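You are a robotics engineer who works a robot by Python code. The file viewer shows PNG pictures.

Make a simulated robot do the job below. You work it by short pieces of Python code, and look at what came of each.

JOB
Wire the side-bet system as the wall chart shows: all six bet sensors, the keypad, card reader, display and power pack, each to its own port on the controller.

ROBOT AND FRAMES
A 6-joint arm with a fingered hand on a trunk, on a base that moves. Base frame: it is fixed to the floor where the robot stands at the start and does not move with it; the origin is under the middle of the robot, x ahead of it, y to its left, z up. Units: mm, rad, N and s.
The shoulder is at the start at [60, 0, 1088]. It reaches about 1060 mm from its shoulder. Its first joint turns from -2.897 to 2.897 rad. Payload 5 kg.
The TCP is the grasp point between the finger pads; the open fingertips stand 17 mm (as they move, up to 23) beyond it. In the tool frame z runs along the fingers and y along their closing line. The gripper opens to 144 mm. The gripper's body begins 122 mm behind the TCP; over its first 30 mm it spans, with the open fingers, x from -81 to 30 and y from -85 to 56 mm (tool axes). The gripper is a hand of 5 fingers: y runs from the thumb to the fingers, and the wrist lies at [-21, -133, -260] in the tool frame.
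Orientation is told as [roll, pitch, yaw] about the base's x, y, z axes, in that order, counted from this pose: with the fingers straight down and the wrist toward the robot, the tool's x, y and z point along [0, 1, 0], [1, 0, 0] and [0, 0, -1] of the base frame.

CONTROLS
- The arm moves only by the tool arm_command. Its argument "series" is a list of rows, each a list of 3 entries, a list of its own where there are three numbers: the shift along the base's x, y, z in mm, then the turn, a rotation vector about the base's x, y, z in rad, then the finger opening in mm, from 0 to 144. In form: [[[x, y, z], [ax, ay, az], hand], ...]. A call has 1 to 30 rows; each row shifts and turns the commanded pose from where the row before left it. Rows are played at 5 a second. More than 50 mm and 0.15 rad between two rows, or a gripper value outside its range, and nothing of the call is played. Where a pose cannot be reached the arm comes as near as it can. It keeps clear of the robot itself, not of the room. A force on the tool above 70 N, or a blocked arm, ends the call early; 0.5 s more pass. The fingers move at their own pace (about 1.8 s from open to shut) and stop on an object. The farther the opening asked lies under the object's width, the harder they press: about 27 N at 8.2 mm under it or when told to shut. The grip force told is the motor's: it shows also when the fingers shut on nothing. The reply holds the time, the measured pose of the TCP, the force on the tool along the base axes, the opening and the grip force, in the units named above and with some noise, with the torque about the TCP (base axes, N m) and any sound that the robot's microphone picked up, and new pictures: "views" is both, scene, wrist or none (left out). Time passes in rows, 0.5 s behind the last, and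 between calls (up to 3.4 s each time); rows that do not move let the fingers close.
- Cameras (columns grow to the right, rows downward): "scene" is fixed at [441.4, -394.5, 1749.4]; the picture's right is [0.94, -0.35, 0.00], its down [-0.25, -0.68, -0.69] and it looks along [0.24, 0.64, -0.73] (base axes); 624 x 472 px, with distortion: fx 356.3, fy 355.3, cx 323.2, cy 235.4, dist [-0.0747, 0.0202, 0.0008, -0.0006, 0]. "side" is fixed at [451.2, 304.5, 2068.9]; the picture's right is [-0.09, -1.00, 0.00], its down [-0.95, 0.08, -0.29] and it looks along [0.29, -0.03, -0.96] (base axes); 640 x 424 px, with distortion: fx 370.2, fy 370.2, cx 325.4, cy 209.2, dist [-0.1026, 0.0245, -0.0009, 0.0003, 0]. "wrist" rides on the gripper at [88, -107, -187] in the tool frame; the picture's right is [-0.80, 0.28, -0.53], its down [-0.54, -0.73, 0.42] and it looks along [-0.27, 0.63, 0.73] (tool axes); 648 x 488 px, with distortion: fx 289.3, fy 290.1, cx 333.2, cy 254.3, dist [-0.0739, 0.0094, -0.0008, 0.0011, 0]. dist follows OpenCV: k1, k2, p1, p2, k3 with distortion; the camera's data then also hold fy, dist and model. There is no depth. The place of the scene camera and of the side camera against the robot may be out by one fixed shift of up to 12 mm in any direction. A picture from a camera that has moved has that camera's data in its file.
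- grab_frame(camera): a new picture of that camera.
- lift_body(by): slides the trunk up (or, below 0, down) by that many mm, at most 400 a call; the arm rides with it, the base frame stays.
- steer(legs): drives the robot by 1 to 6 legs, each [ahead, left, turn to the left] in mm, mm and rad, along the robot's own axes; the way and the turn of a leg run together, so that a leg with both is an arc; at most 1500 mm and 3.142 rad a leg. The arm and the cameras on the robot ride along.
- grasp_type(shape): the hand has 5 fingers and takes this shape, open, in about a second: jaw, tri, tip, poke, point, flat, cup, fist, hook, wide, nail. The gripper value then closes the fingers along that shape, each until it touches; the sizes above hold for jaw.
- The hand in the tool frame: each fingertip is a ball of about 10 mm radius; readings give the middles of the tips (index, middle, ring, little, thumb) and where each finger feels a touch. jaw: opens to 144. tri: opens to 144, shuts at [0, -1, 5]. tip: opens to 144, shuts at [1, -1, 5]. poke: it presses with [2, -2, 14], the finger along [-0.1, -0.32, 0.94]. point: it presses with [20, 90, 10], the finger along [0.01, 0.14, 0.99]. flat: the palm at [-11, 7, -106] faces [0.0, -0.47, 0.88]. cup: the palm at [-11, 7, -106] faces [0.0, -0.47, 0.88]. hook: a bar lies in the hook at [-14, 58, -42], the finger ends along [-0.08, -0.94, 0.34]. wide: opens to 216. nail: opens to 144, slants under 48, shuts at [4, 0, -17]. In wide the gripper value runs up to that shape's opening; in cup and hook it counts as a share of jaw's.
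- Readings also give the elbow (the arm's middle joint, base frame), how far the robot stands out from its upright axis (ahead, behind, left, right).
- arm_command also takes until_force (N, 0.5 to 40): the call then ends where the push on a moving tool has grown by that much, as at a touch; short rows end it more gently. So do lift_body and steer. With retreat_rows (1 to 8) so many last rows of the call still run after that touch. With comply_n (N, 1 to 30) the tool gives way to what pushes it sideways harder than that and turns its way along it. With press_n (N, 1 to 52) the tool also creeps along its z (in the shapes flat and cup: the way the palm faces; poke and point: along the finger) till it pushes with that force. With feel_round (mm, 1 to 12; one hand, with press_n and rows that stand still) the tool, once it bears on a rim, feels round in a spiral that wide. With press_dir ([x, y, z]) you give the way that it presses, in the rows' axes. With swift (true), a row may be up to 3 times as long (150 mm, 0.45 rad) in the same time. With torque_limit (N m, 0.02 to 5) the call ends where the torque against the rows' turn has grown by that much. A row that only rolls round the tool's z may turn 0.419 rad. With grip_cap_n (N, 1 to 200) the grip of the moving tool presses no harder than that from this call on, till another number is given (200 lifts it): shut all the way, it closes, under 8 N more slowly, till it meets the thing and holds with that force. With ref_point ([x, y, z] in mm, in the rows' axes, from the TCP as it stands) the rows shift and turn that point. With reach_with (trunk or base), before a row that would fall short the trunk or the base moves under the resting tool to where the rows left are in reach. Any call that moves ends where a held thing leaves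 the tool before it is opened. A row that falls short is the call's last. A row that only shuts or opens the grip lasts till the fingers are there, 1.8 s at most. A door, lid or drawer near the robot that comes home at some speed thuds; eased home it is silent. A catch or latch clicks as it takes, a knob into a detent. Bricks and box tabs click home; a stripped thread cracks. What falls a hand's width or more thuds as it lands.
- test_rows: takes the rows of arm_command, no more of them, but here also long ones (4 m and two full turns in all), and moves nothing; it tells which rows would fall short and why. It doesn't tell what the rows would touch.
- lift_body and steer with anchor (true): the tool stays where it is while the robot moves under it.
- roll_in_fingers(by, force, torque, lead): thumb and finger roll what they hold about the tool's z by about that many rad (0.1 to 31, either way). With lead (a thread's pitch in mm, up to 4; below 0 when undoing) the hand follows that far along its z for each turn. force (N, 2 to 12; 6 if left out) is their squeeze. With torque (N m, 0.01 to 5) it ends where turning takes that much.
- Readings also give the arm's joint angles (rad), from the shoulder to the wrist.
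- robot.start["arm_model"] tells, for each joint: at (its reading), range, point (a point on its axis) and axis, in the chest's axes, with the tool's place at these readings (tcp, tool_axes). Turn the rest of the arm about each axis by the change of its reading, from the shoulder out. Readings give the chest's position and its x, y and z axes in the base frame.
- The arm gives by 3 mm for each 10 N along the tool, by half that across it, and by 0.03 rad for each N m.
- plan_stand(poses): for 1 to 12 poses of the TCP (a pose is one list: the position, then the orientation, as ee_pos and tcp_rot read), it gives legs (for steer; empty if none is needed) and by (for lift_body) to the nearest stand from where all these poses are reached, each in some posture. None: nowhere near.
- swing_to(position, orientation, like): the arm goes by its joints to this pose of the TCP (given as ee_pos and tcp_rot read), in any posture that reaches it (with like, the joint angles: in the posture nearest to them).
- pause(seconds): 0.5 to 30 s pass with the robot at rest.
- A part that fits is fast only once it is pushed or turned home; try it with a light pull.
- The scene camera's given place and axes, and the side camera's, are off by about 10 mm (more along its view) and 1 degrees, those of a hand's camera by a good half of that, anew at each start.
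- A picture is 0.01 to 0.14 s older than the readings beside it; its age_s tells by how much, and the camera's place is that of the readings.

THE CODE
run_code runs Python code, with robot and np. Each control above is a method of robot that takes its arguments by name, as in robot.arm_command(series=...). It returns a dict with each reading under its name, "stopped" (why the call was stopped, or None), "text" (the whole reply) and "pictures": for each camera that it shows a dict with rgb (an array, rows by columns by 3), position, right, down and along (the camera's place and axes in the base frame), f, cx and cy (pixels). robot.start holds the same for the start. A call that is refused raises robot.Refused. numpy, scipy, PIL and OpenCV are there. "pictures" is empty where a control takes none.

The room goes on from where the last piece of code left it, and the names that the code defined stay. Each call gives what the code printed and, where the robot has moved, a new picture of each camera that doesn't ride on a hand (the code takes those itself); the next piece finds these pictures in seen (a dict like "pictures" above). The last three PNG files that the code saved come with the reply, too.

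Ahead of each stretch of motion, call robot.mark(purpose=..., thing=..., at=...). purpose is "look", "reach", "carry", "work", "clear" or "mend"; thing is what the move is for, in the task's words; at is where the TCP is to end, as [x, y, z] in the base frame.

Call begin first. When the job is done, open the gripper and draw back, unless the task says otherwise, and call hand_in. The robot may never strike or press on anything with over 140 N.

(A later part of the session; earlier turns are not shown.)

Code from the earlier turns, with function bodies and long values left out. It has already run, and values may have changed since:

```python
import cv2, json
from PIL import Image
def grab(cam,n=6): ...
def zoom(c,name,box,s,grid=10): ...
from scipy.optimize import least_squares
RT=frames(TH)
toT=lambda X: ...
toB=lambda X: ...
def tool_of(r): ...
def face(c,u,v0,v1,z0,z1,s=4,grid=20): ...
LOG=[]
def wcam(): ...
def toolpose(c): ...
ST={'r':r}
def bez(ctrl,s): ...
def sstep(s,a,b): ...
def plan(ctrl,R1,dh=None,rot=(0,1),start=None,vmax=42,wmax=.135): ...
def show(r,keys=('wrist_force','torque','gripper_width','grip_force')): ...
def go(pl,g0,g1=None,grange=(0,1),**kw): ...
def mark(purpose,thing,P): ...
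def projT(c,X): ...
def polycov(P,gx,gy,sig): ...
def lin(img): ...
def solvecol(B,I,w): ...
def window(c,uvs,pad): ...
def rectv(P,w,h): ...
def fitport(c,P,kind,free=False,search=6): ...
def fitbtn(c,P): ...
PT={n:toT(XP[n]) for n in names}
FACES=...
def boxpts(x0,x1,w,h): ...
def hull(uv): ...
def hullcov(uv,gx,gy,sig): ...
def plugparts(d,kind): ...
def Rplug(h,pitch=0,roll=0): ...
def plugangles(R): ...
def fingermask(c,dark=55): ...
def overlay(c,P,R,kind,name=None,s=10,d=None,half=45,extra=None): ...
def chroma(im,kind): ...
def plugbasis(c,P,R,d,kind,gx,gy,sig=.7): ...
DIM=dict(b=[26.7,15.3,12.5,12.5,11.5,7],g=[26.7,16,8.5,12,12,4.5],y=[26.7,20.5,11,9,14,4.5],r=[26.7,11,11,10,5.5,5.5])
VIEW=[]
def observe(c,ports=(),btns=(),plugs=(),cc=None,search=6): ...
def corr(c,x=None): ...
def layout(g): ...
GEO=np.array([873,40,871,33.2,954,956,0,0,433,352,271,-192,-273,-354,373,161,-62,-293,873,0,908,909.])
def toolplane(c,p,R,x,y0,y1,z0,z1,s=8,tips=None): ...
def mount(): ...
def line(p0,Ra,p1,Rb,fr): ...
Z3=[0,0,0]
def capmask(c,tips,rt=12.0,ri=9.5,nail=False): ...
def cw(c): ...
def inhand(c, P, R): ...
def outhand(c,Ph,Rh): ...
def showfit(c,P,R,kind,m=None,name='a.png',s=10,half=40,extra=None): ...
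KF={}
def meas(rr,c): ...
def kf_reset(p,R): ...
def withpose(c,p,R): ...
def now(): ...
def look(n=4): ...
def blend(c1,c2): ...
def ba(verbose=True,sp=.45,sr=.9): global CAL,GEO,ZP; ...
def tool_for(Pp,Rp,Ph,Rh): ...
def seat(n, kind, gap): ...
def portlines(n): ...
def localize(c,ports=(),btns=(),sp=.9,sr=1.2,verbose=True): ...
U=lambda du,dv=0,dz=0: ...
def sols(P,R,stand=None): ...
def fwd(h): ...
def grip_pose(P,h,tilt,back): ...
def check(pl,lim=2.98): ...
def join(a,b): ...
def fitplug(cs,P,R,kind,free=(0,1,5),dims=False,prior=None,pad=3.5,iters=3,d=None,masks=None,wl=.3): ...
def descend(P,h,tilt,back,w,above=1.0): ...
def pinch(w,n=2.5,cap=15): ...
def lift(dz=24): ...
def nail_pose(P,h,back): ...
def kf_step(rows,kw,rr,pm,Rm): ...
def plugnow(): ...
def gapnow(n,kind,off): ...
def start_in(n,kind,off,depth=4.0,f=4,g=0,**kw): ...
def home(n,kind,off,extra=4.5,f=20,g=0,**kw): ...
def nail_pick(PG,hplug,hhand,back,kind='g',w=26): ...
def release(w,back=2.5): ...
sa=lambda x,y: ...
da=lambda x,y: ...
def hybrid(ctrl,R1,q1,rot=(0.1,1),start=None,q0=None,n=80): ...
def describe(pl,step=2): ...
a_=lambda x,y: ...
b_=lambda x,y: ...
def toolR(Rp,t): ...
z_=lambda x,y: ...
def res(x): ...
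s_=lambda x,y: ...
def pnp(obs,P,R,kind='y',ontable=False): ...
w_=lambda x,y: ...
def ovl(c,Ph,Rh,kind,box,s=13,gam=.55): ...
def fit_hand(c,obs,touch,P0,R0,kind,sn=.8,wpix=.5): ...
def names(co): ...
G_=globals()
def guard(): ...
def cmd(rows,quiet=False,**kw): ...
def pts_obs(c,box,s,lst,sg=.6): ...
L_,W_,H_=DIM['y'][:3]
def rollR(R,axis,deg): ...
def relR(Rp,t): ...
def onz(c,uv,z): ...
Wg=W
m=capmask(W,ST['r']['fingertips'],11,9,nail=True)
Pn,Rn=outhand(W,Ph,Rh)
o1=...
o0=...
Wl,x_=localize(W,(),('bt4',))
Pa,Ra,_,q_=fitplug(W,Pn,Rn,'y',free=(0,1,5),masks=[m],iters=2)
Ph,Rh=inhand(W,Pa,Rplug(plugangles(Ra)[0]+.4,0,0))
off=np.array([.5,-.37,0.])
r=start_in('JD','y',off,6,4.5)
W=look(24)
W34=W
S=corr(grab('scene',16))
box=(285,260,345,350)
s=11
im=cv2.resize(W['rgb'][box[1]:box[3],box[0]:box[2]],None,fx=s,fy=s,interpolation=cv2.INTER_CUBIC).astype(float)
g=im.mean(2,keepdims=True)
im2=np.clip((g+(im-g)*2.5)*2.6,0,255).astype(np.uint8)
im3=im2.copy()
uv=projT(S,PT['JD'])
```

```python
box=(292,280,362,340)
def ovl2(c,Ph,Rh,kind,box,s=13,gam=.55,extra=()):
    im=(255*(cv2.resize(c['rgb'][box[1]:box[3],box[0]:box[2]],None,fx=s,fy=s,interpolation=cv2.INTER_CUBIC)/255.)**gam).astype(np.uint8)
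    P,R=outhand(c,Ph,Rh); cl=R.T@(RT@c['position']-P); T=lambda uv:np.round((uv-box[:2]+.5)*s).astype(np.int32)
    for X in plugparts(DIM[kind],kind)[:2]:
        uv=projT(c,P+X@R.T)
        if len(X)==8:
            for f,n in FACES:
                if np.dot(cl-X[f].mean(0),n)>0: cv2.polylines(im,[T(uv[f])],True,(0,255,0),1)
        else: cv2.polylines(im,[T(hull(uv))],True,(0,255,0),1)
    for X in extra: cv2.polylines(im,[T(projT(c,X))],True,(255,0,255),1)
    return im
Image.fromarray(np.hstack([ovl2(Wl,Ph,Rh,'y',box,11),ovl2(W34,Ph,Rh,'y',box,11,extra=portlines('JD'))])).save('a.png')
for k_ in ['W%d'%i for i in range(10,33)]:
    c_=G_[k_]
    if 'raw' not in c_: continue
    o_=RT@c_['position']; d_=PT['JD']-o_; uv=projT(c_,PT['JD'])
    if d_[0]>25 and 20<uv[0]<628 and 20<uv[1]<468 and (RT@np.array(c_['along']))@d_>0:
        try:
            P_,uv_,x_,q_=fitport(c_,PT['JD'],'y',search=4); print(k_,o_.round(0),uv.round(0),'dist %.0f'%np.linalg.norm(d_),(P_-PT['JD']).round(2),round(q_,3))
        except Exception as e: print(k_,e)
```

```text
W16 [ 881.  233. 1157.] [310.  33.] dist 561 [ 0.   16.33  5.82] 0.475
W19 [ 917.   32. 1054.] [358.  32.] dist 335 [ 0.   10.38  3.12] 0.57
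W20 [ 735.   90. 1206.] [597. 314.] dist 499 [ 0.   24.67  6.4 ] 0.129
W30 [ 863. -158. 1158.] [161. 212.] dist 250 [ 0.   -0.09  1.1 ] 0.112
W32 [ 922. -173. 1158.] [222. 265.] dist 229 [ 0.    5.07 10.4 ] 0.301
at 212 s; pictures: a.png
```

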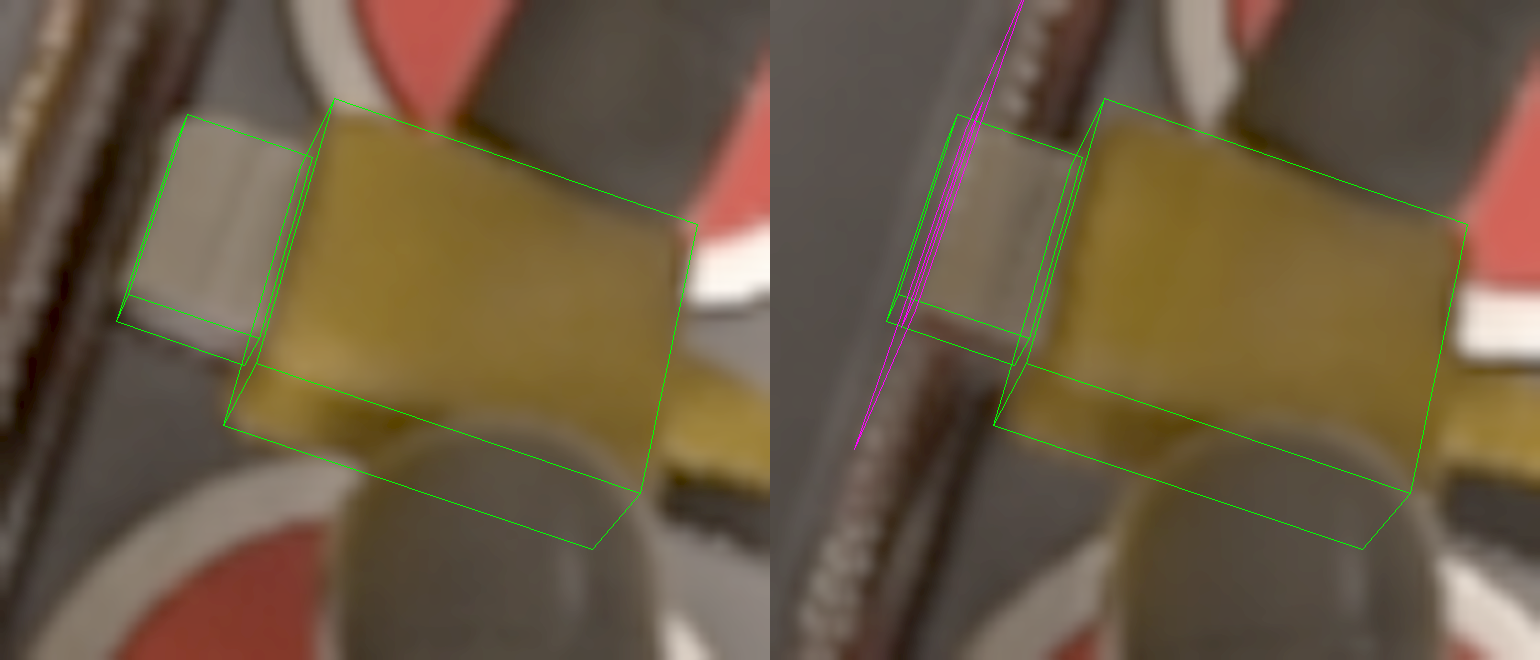

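```python
p0_=now()[0]
r=cmd([[Z3,Z3,0]]*2,press_n=4,press_dir=toB([1,0,0]).round(4).tolist(),feel_round=3.5); print(r['fingertips'],now()[0]-p0_,'depth',-gapnow('JD','y',off))
W=look(8); Image.fromarray(ovl2(W,Ph,Rh,'y',(285,270,375,345),12,extra=portlines('JD'))).save('a.png')
```

```text
t 228.5 stop None | tcp [ 925.03 -294.3   943.08] h -3.12 z-axis [17.62  0.13] | [-0.6, 0.8, -0.5] [-0.01, 0.02, 0.01] 13.5 20.4 q [ 0.48  0.66  1.4  -0.96  0.8   1.54]
    ['mean force: [-1.62, -0.18, -0.55]', 'touch: [[4.5, 9.6, -15.9], -, -, -, [3.1, -11.1, -18.3]]', "joints allow a turn about the tool's z of: [0.873, -0.524]", 'the tool went since the first touch: [-0.1, -3.8, -0.2]']
[[4.8, 16.2, -16.0], [-12.2, -3.3, -82.9], [-36.8, -5.6, -92.2], [-52.8, -8.6, -99.7], [3.0, -18.7, -18.4]] [-1.24 -4.3  -1.52] depth -0.44963802159065835
at 229 s; pictures: scene, side, a.png
```

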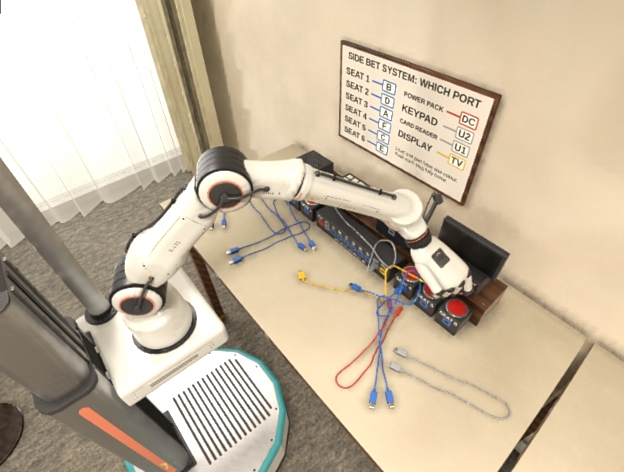

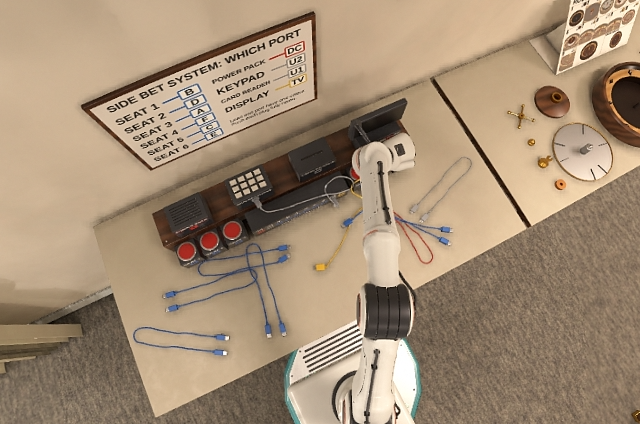

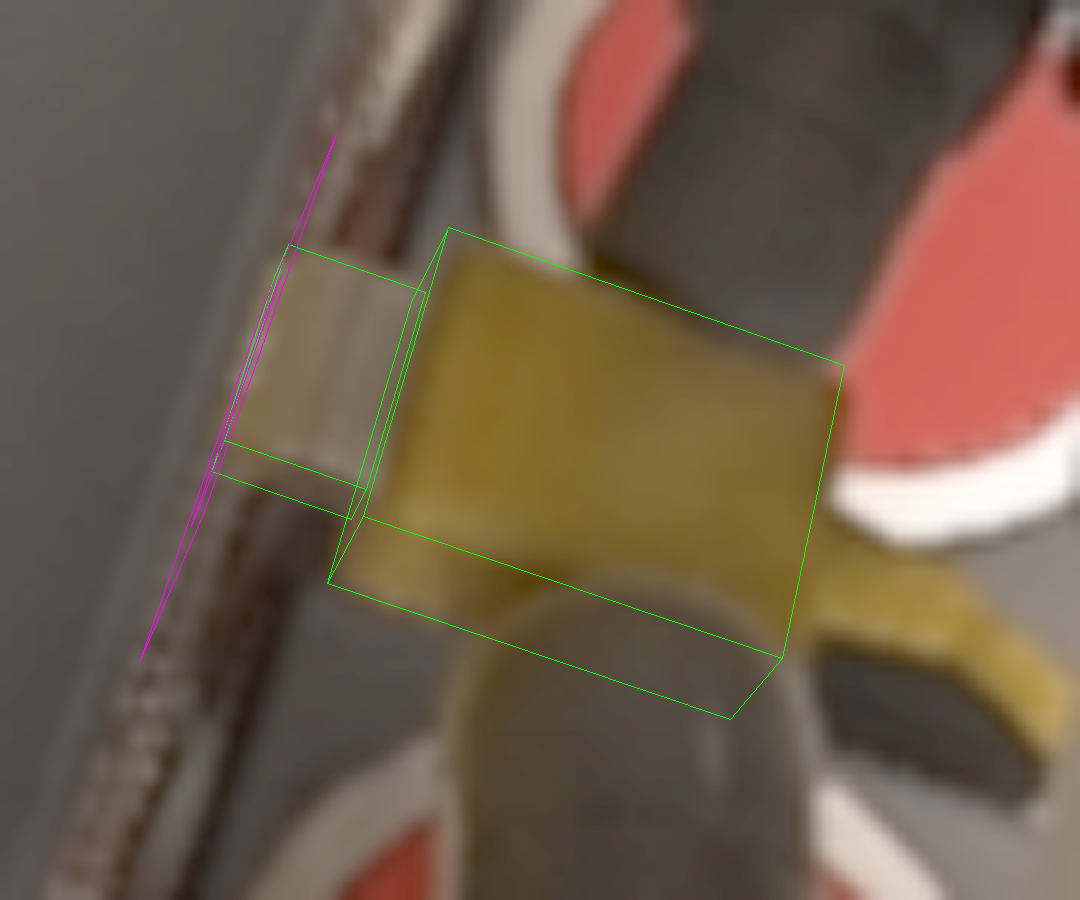

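```python
for i,(rows,kw,rr) in enumerate(LOG[55:62]): print(55+i,rr['time'],rr['ee_pos'])
def camfrom(rr):
    p,R=tool_of(rr); return cw(withpose(W['raw'],RT@p,RT@R))
for t_,names_ in ((177.0,{'JD':(237,251),'bt6':(496,342),'bt5':(363,501),'bt4':(143,795)}),(180.9,{'JD':(207,378),'bt6':(471,391),'bt5':(350,555),'bt4':(189,785),'S5':(466,627),'S6':(561,468)})):
    rr=[x[2] for x in LOG if abs(x[2]['time']-t_)<.06][0]; c_=camfrom(rr)
    for n_,uv in names_.items(): print(t_,n_,((projT(c_,PT[n_])+.5)*2-.5).round(0),uv)
    print((projT(c_,rectv(PT['JD'],25.8,23))*2+.5).round(0).tolist())
```

```text
55 173.9 [905.1, 33.1, 966.7]
56 175.5 [855.8, 9.7, 862.1]
57 177.0 [856.1, 10.2, 857.8]
58 178.9 [856.0, 10.2, 857.7]
59 180.9 [854.3, 9.0, 865.7]
60 184.3 [816.2, 62.0, 895.9]
61 185.8 [822.9, 60.1, 870.6]
177.0 JD [238. 246.] (237, 251)
177.0 bt6 [502. 340.] (496, 342)
177.0 bt5 [371. 498.] (363, 501)
177.0 bt4 [149. 784.] (143, 795)
[[181.0, 226.0], [268.0, 178.0], [282.0, 262.0], [209.0, 313.0]]
180.9 JD [201. 377.] (207, 378)
180.9 bt6 [469. 386.] (471, 391)
180.9 bt5 [346. 553.] (350, 555)
180.9 bt4 [181. 788.] (189, 785)
180.9 S5 [465. 628.] (466, 627)
180.9 S6 [559. 467.] (561, 468)
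[[142.0, 381.0], [208.0, 320.0], [251.0, 374.0], [194.0, 432.0]]
at 229 s; pictures: none, as the robot has not moved
```

```python
for k_ in ['W%d'%i for i in range(0,33)]+['V3','V4','V5','V8']:
    c_=G_.get(k_)
    if c_ is None: continue
    o_=RT@c_['position']; vis=[]
    for n_ in ('PP','KP','CR','JD'):
        d_=PT[n_]-o_; uv=projT(c_,PT[n_])
        if d_[0]>60 and 10<uv[0]<638 and 10<uv[1]<478 and (RT@np.array(c_['along']))@d_>.5*np.linalg.norm(d_): vis.append((n_,int(np.linalg.norm(d_)),int(np.degrees(np.arcsin(d_[0]/np.linalg.norm(d_))))))
    if vis: print(k_,'raw' in c_,o_.round(0),vis)
print(GEO)
```

```text
W0 False [ 317. -230. 1308.] [('JD', 724, 61)]
W1 False [ 317. -230. 1308.] [('JD', 724, 61)]
W2 False [ 591.   29. 1307.] [('PP', 603, 36), ('KP', 515, 44), ('CR', 506, 45), ('JD', 590, 37)]
W3 False [ 742.   63. 1171.] [('CR', 319, 40), ('JD', 459, 27)]
W5 False [ 837.    8. 1090.] [('JD', 342, 19)]
W6 False [ 835.    6. 1064.] [('JD', 332, 20)]
W7 False [ 835.    6. 1063.] [('JD', 332, 20)]
W8 False [ 836.    3. 1085.] [('JD', 337, 19)]
W9 True [ 849.  -86. 1096.] [('JD', 263, 22)]
W16 True [ 881.  233. 1157.] [('KP', 219, 18), ('CR', 358, 11), ('JD', 561, 7)]
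W20 True [ 735.   90. 1206.] [('KP', 332, 40), ('CR', 357, 37), ('JD', 498, 25)]
W21 True [ 599.   78. 1139.] [('PP', 489, 46), ('KP', 402, 61), ('CR', 416, 57)]
W22 True [ 708.  -97. 1041.] [('PP', 531, 27)]
W23 True [ 712.  -83. 1003.] [('PP', 512, 27)]
W24 True [ 712.  -82. 1003.] [('PP', 511, 27)]
W27 True [ 652.  -66. 1035.] [('PP', 532, 34)]
W28 True [ 663.  -58. 1001.] [('PP', 516, 33)]
W29 True [ 663.  -58. 1001.] [('PP', 516, 33)]
W30 True [ 863. -158. 1158.] [('JD', 250, 20)]
V3 True [ 745.   63. 1175.] [('CR', 319, 40), ('JD', 459, 26)]
V5 True [ 837.    6. 1093.] [('JD', 342, 19)]
V8 True [ 836.    3. 1088.] [('JD', 337, 19)]
[ 871.5    39.73  878.44   32.94  951.15  963.23    1.91   -0.1   428.55  348.58  269.15 -189.64 -269.33 -349.16  368.36  159.09  -60.18 -289.1   871.65
    0.12  906.17  916.14]
at 229 s; pictures: none, as the robot has not moved
```

```python
def gam(im,g=.55): return (255*(im/255.)**g).astype(np.uint8)
ims=[]
for k_,n_ in (('W21','KP'),('W21','CR'),('V3','CR'),('W20','CR'),('W30','JD'),('W9','JD')):
    c_=G_[k_]; P_=PT[n_]
    im=gam(face(c_,P_[0],P_[1]-28,P_[1]+28,925,985,s=8,grid=5)); ims.append(im)
Image.fromarray(np.vstack([np.hstack(ims[:3]),np.hstack(ims[3:])])).save('a.png')
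```

```text
at 229 s; pictures: a.png
```

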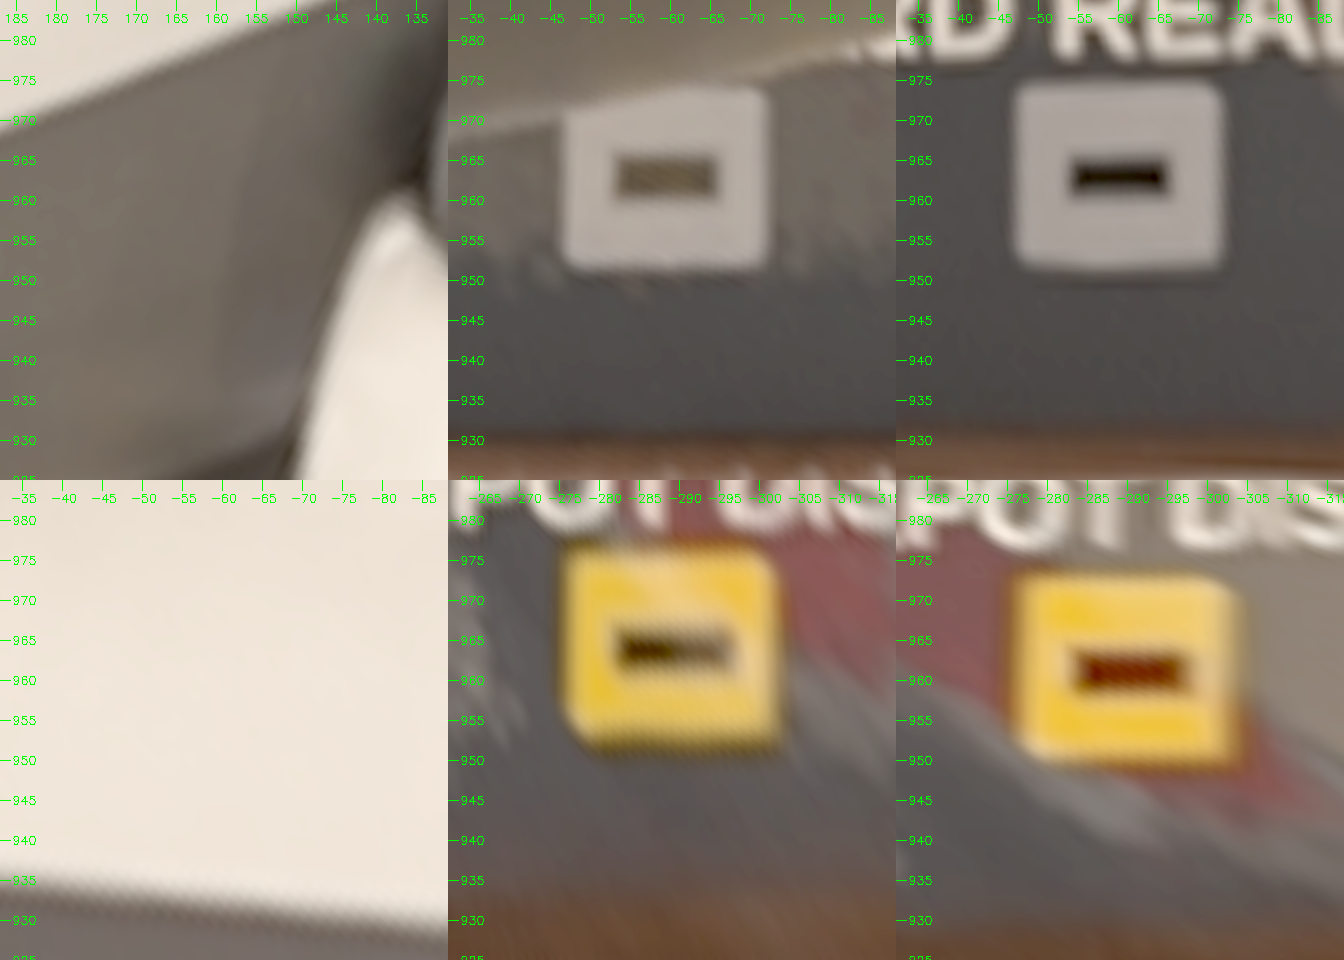

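```python
P_,R_=plugnow(); p,R=now(); ztop=997.5
tipc=lambda: plugnow()[0]+plugnow()[1]@[DIM['y'][0]/2+9,0,0]
t0=tipc(); print(t0)
d=np.array([PT['JD'][0]+4,PT['JD'][1]-.4,ztop+2.25+5])-t0
mark('mend','yellow plug tip height',p+d-[0,0,5])
rows=[[U(-3,d[1]*.4,3),Z3,0],[U(-1.5,d[1]*.6,d[2]*.45),Z3,0],[U(0,0,d[2]*.55-3),Z3,0],[U(d[0]+4.5,0,0),Z3,0],[Z3,Z3,0],[Z3,Z3,0]]
r=cmd(rows,until_force=4); print(tipc())
Wb=look(8)
r=cmd([[U(0,0,-.5),Z3,0]]*17,until_force=1.3)
ps=np.array([toolpose(wcam())[0] for _ in range(10)]); print(ps.mean(0),ps.std(0),now()[0],tipc())
W=look(8); Image.fromarray(np.hstack([ovl2(Wb,Ph,Rh,'y',box,8),ovl2(W,Ph,Rh,'y',box,8)])).save('a.png')
```

```text
[ 950.57 -293.03  961.46]
t 231.4 stop None | tcp [ 928.83 -290.58  985.99] h -3.14 z-axis [17.62  0.13] | [-0.7, 1.2, -0.5] [0.01, 0.02, 0.01] 13.5 19.9 q [ 0.47  0.62  1.35 -0.92  0.88  1.43]
    ['mean force: [-0.07, 0.19, -0.35]', 'touch: [[4.4, 8.8, -15.9], -, -, -, [2.9, -11.5, -17.8]]', "joints allow a turn about the tool's z of: [0.873, -0.524]"]
[ 954.53 -289.26 1004.29]
t 235.4 stop None | tcp [ 928.38 -290.61  977.39] h -3.14 z-axis [17.61  0.15] | [0.1, 0.5, -0.5] [-0.01, -0.01, -0.04] 13.5 19.9 q [ 0.47  0.62  1.36 -0.92  0.86  1.45]
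    ['touch: [[4.6, 8.1, -16.0], -, -, -, [2.9, -9.8, -17.4]]', "joints allow a turn about the tool's z of: [0.873, -0.524]"]
[ 926.5  -290.03  977.44] [0. 0. 0.] [ 928.38 -290.61  977.39] [ 953.72 -289.44  995.78]
at 236 s; pictures: scene, side, a.png
```

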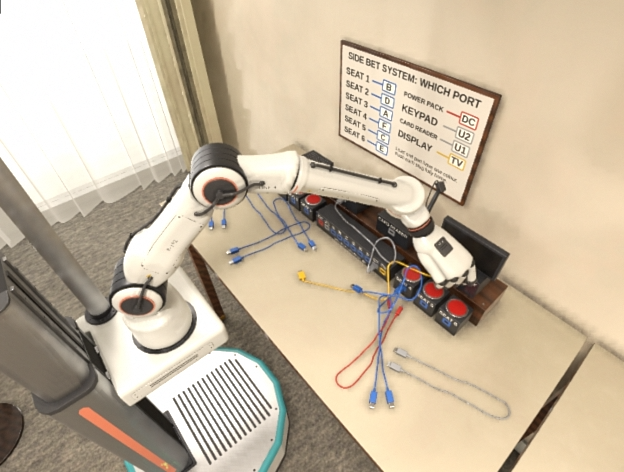

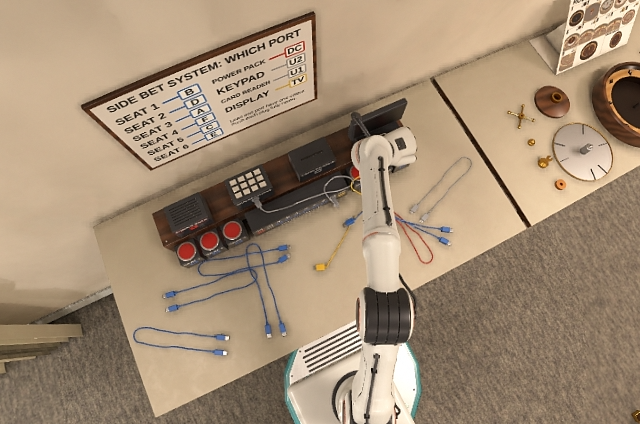

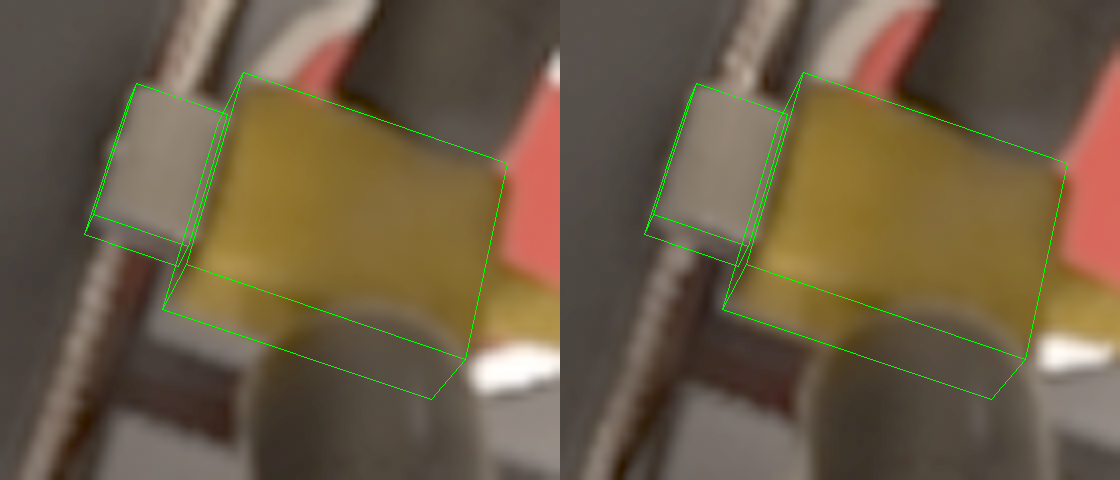

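```python
ims=[]
for k_,n_ in (('V3','CR'),('W30','JD'),('W9','JD')):
    c_=G_[k_]; P_=PT[n_]
    ims.append(gam(face(c_,951.15,P_[1]-28,P_[1]+28,920,1015,s=8,grid=5)))
Image.fromarray(np.hstack(ims)).save('a.png')
ims=[]
for k_ in ('W30','W9','W32'):
    c_=G_[k_]; ims.append(gam(face(c_,951.15,-390,-200,920,1015,s=5,grid=10)))
Image.fromarray(np.vstack(ims)).save('b.png')
Image.fromarray(gam(cv2.resize(W['rgb'],None,fx=2,fy=2,interpolation=cv2.INTER_CUBIC),.7)).save('w.png')
```

```text
at 236 s; pictures: a.png, b.png, w.png
```

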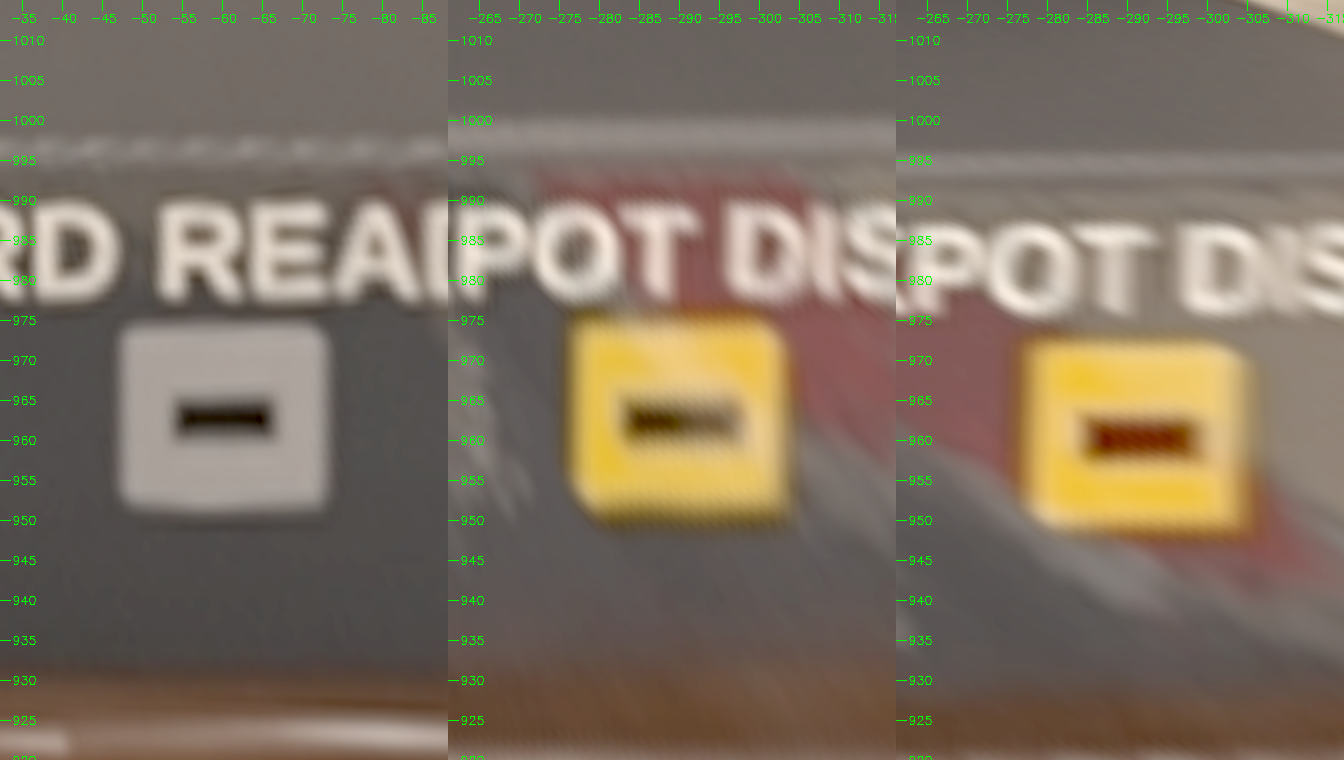

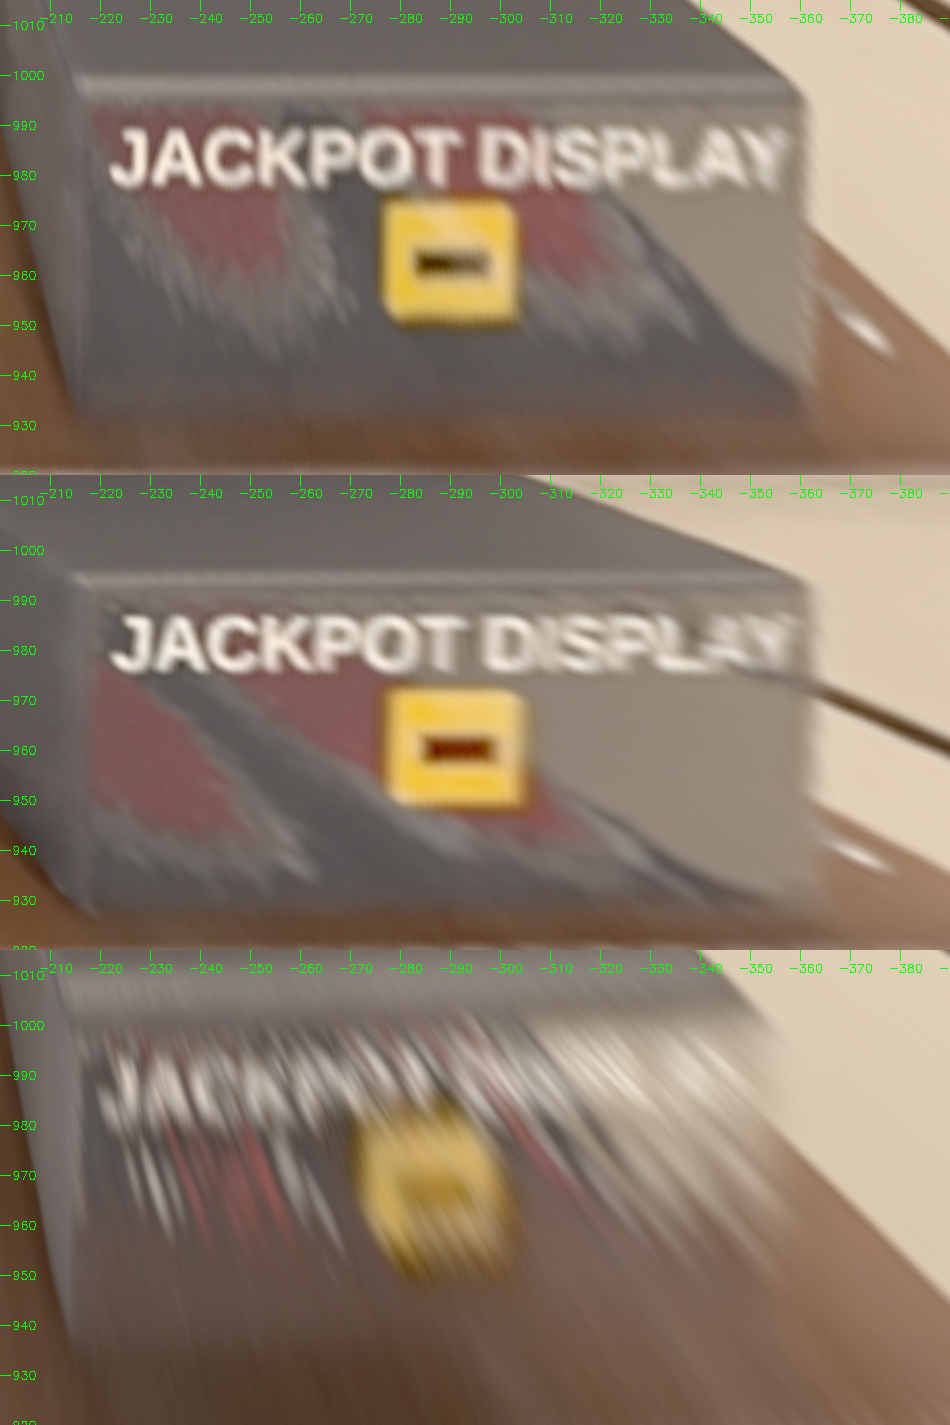

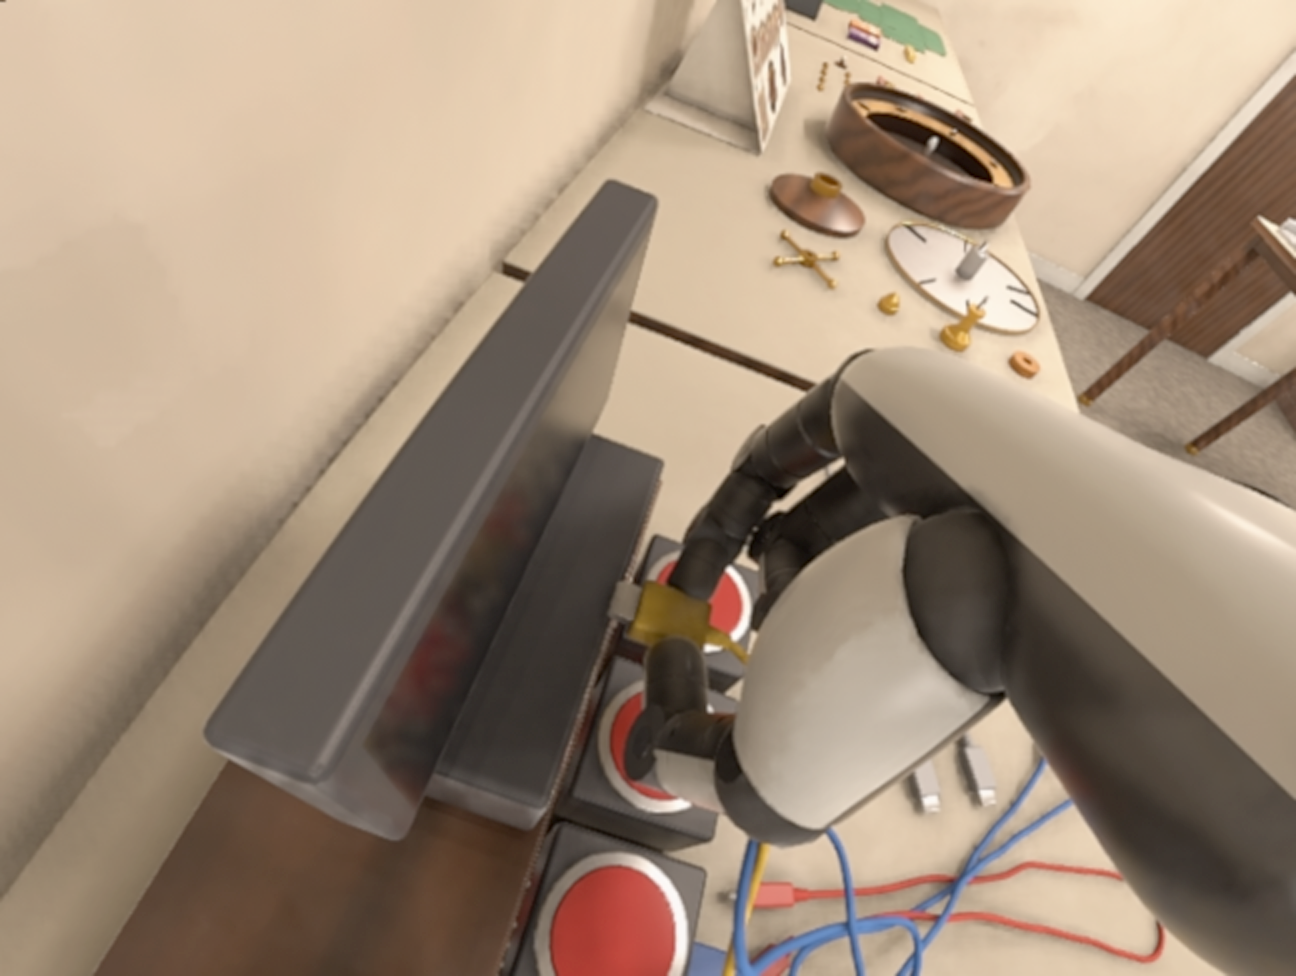

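```python
r=cmd([[U(.5,0,-.5),Z3,0]]*2+[[U(0,0,-.5),Z3,0]]*9,until_force=1.3)
print(now()[0],KF['true'][0],tipc(),tool_of(r)[0][2])
W=look(8); Image.fromarray(np.hstack([ovl2(Wb,Ph,Rh,'y',box,10),ovl2(W,Ph,Rh,'y',box,10)])).save('a.png')
```

```text
t 237.5 stop stopped in row 6: the force on the tool changed by as much as was asked; the commanded pose now lies on the row's line, as far along as the tool got | tcp [ 929.93 -290.26  976.73] h -3.15 z-axis [17.62  0.15] | [-0.2, -1.4, 1.0] [0.03, -0.07, -0.03] 13.5 20.0 q [ 0.47  0.63  1.36 -0.92  0.86  1.46]
    ['touch: [[5.5, 9.0, -15.9], -, -, -, [3.2, -10.4, -18.1]]', "joints allow a turn about the tool's z of: [0.873, -0.524]", "stopped in row 6: the force on the tool changed by as much as was asked; the commanded pose now lies on the row's line, as far along as the tool got"]
[ 929.93 -290.26  976.73] [ 930.29 -290.12  977.05] [ 956.05 -288.91  995.55] 977.4
at 238 s; pictures: scene, side, a.png
```

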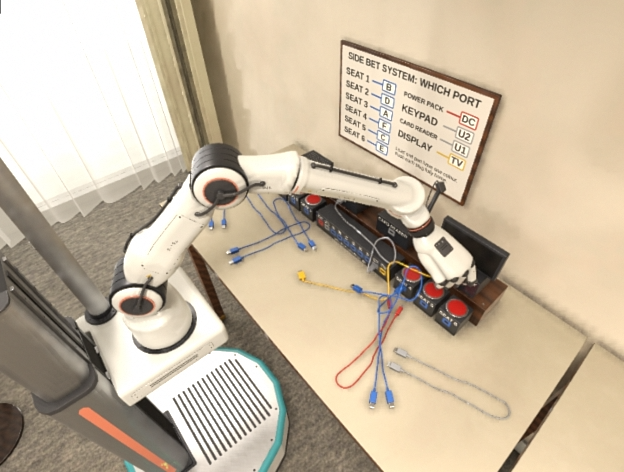

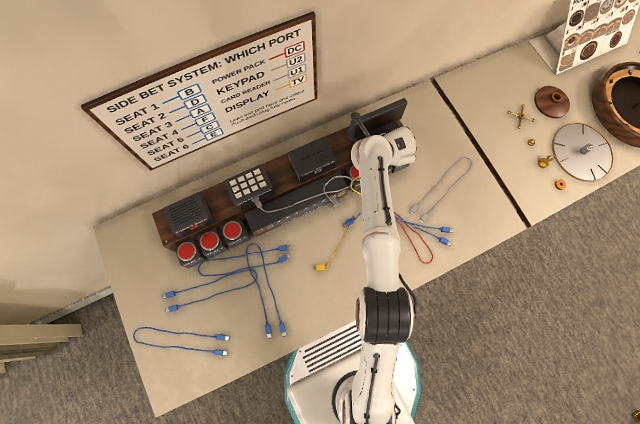

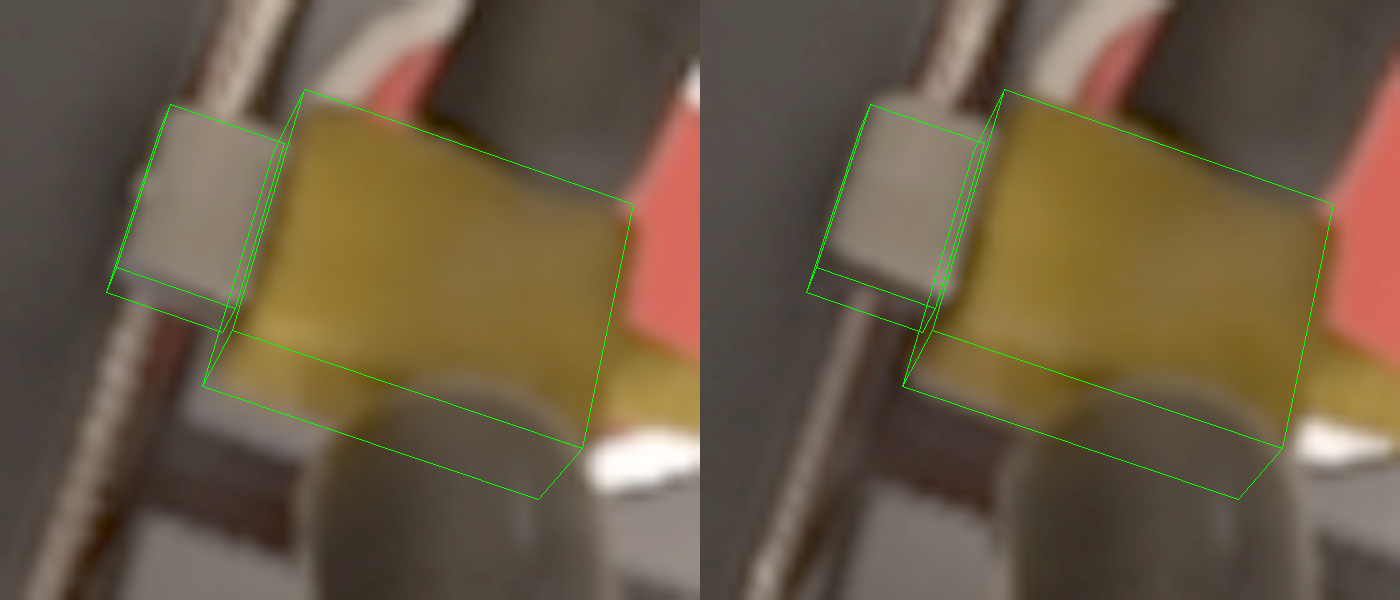

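```python
r=cmd([[Z3,Z3,0]]*4); print(toT(r['mean force']),toT(r['ee_pos']),toolpose(wcam())[0],r['fingertips'])
for i,(rows,kw,rr) in enumerate(LOG[-8:]): print(rr['time'],toT(rr['ee_pos']).round(1),toT(rr.get('mean force',rr['wrist_force'])).round(2),toT(rr['torque']).round(3))
W=look(12); W35=W
print([ (wcam()['position']) for _ in range(3)])
box2=(292,278,340,326)
Image.fromarray(np.hstack([ovl2(Wl,Ph,Rh,'y',box2,10),ovl2(Wb,Ph,Rh,'y',box2,10),ovl2(W,Ph,Rh,'y',box2,10)])).save('a.png')
```

```text
t 238.5 stop None | tcp [ 930.16 -290.14  976.9 ] h -3.16 z-axis [17.63  0.15] | [-0.4, 0.4, 0.7] [0.02, -0.03, -0.03] 13.5 20.0 q [ 0.47  0.63  1.36 -0.92  0.86  1.46]
    ['mean force: [-0.7, 0.18, 0.67]', 'touch: [[4.4, 9.7, -16.9], -, -, -, [2.7, -10.8, -17.5]]', "joints allow a turn about the tool's z of: [0.873, -0.524]"]
[-0.59  0.42  0.67] [ 930.98 -289.85  977.4 ] [ 930.22 -289.86  976.42] [[4.8, 16.2, -16.0], [-12.2, -3.3, -82.9], [-36.8, -5.6, -92.2], [-52.8, -8.6, -99.7], [3.0, -18.7, -18.4]]
205.1 [ 665.  -134.8  836.6] [-0.07 -0.03  0.32] [ 0.    0.03 -0.02]
209.6 [ 915.3 -291.   944.8] [0.19 0.78 0.3 ] [-0.03  0.   -0.02]
212.0 [ 926.  -290.3  943.5] [-2.29  0.45 -1.1 ] [ 0.   -0.05  0.  ]
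228.5 [ 925.5 -294.4  943. ] [-1.58  0.41 -0.55] [-0.    0.02  0.01]
231.4 [ 928.7 -290.2  985.2] [ 0.    0.2  -0.35] [0.02 0.01 0.01]
235.4 [ 928.2 -291.   977.1] [ 0.27  0.43 -0.5 ] [-0.01 -0.01 -0.04]
237.5 [ 931.  -289.9  977.4] [-0.69 -1.24  1.  ] [ 0.   -0.08 -0.03]
238.5 [ 931.  -289.9  977.4] [-0.59  0.42  0.67] [ 0.01 -0.04 -0.03]
[array([ 964.2,  169.4, 1183.2]), array([ 964.2,  169.4, 1183.2]), array([ 964.2,  169.4, 1183.2])]
at 239 s; pictures: scene, side, a.png
```

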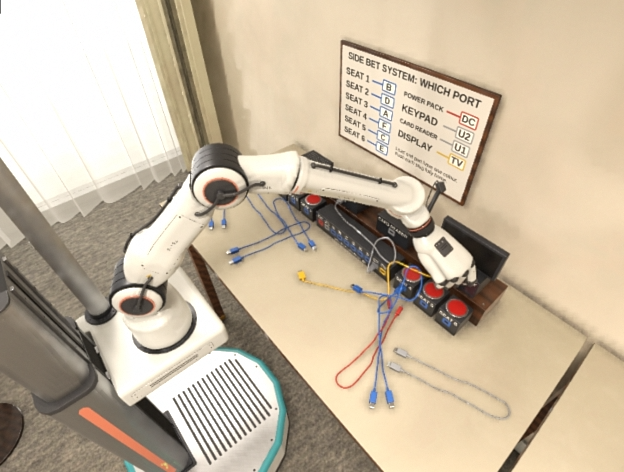

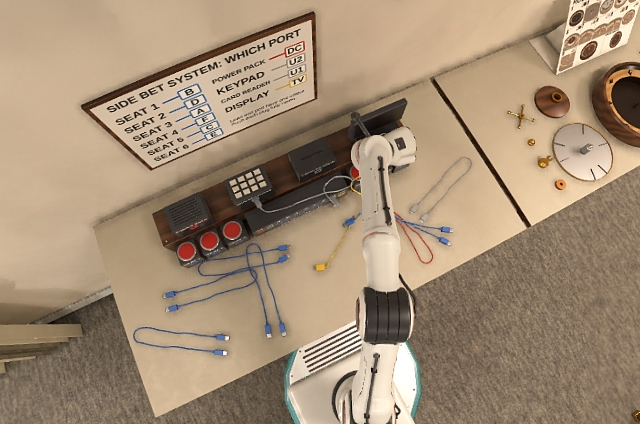

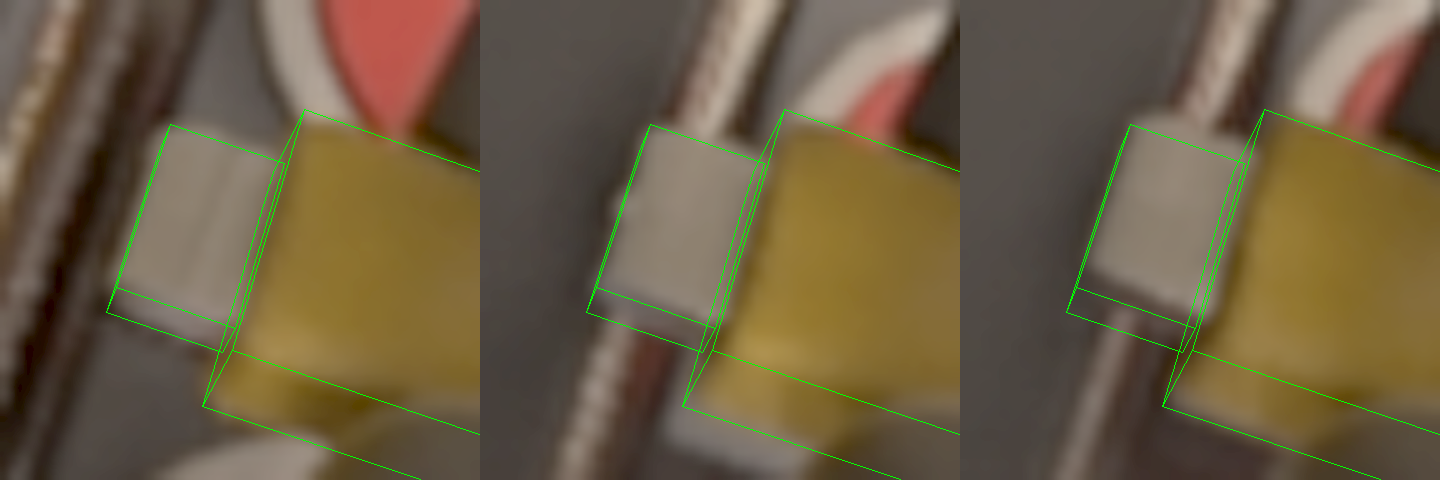

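```python
def track(ca,cb,X,half=9):
    ua=projT(ca,np.array(X,float)); ub=projT(cb,np.array(X,float))
    ga=ca['rgb'].astype(np.float32).mean(2); gb=cb['rgb'].astype(np.float32).mean(2)
    T=cv2.getRectSubPix(ga,(2*half+1,2*half+1),tuple(map(float,ua)))
    def res(d):
        I=cv2.getRectSubPix(gb,(2*half+1,2*half+1),(float(ub[0]+d[0]),float(ub[1]+d[1])))
        A=np.c_[I.ravel(),np.ones(I.size)]; return A@np.linalg.lstsq(A,T.ravel(),rcond=None)[0]-T.ravel()
    def jac(d): return np.stack([(res(d+.25*v)-res(d-.25*v))/.5 for v in np.eye(2)],1)
    so=least_squares(res,np.zeros(2),jac=jac); return ub+so.x,so.x,np.sqrt(np.mean(so.fun**2))/T.std()
pts_=[(952,-361,997),(951.5,-216,997),(988,-216,997),PT['bt4']+[20,-12,0],PT['bt4']+[-20,-12,0],PT['bt6']+[0,-24,0],PT['bt6']+[22,-10,0]]
ob_=[]
for X in pts_:
    uv,d_,q_=track(Wb,W35,X,6); print(np.round(X),uv.round(1),d_.round(2),round(q_,2)); 
    if q_<.35: ob_.append((X,uv))
pb,Rb=toolpose(Wb['raw']); pc,Rc=toolpose(W35['raw'])
so=least_squares(lambda x:np.r_[np.concatenate([(projT(cw(withpose(W35['raw'],pc+x,Rc)),np.array(X,float))-uv)/.25 for X,uv in ob_]),(pc[1]+x[1]-pb[1])/.3],np.zeros(3),loss='soft_l1')
print(pb,pc,'corr',so.x,'->',pc+so.x-pb,so.fun.round(1))
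```

```text
[ 952 -361  997] [333.8 229.9] [-0.77 -0.46] 0.04
[ 952. -216.  997.] [275.7 404.7] [-1.43  0.12] 0.23
[ 988 -216  997] [217.4 384.4] [-1.12  0.1 ] 0.18
[ 926. -202.  916.] [290.1 446.5] [-1.45  0.84] 0.3
[ 886. -202.  916.] [337.7 460.6] [-0.4   0.56] 0.04
[ 905. -373.  916.] [356.3 278.1] [-0.39 -3.14] 0.36
[ 927. -359.  916.] [332.3 287.5] [-3.46  2.75] 0.21
[ 928.76 -290.48  985.81] [ 930.47 -289.98  976.99] corr [-0.73 -0.48 -0.53] -> [ 0.97  0.01 -9.35] [  0.1   0.7   0.2   0.9  -2.    0.5   1.9  -1.8  -1.6  -0.5  11.4 -11.4   0. ]
at 239 s; pictures: none, as the robot has not moved
```

```python
KF['p']=pb+np.array([.97,0,-9.35]); KF['S']=np.eye(3)*.1
p,R=now()
r=cmd([[U(-1.5,0,2),Z3,0],[U(-6,0,0),Z3,0],[U(-2,-1,-16),Z3,0],[U(0,-.8,-19),Z3,0],[Z3,Z3,0],[Z3,Z3,0]])
W=look(12); W36=W
Image.fromarray(np.hstack([ovl2(Wl,Ph,Rh,'y',box,8),ovl2(Wb,Ph,Rh,'y',box,8)])).save('a.png')
Image.fromarray(np.hstack([ovl2(W35,Ph,Rh,'y',box,8),ovl2(W,Ph,Rh,'y',box,8)])).save('b.png')
m=capmask(W,ST['r']['fingertips'],11,9,nail=True)
for c_ in (Wl,Wb,W35,W):
    Pn,Rn=outhand(c_,Ph,Rh); Pa,Ra,_,q_=fitplug(c_,Pn,Rn,'y',free=(0,1,5),masks=[m],iters=2); a_,b_=inhand(c_,Pa,Ra); print(a_,a_+b_@[22.15,0,0],plugangles(Ra),q_)
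```

```text
t 239.9 stop None | tcp [ 920.07 -292.27  943.68] h -3.18 z-axis [17.63  0.16] | [-0.6, 0.3, -0.2] [-0.01, 0.0, -0.04] 13.5 20.0 q [ 0.48  0.64  1.42 -0.96  0.79  1.54]
    ['mean force: [0.18, 0.4, -0.41]', 'touch: [[5.1, 8.6, -16.3], -, -, -, [2.4, -12.2, -18.6]]', "joints allow a turn about the tool's z of: [1.047, -0.524]"]
[  9.04  -1.36 -16.47] [30.08 -2.66 -9.67] [ 0.61 -0.    0.  ] 1.6672098500375852
[  7.71  -0.8  -16.9 ] [ 28.79  -1.17 -10.12] [-1.86  0.04  0.01] 2.257699034300199
[  7.53  -0.5  -16.97] [ 28.61  -0.84 -10.18] [-1.94  0.08  0.04] 2.1592531797877736
[  8.42  -1.66 -16.66] [29.5  -2.08 -9.87] [-1.76  0.06  0.05] 1.917627492477119
at 240 s; pictures: scene, side, a.png, b.png
```

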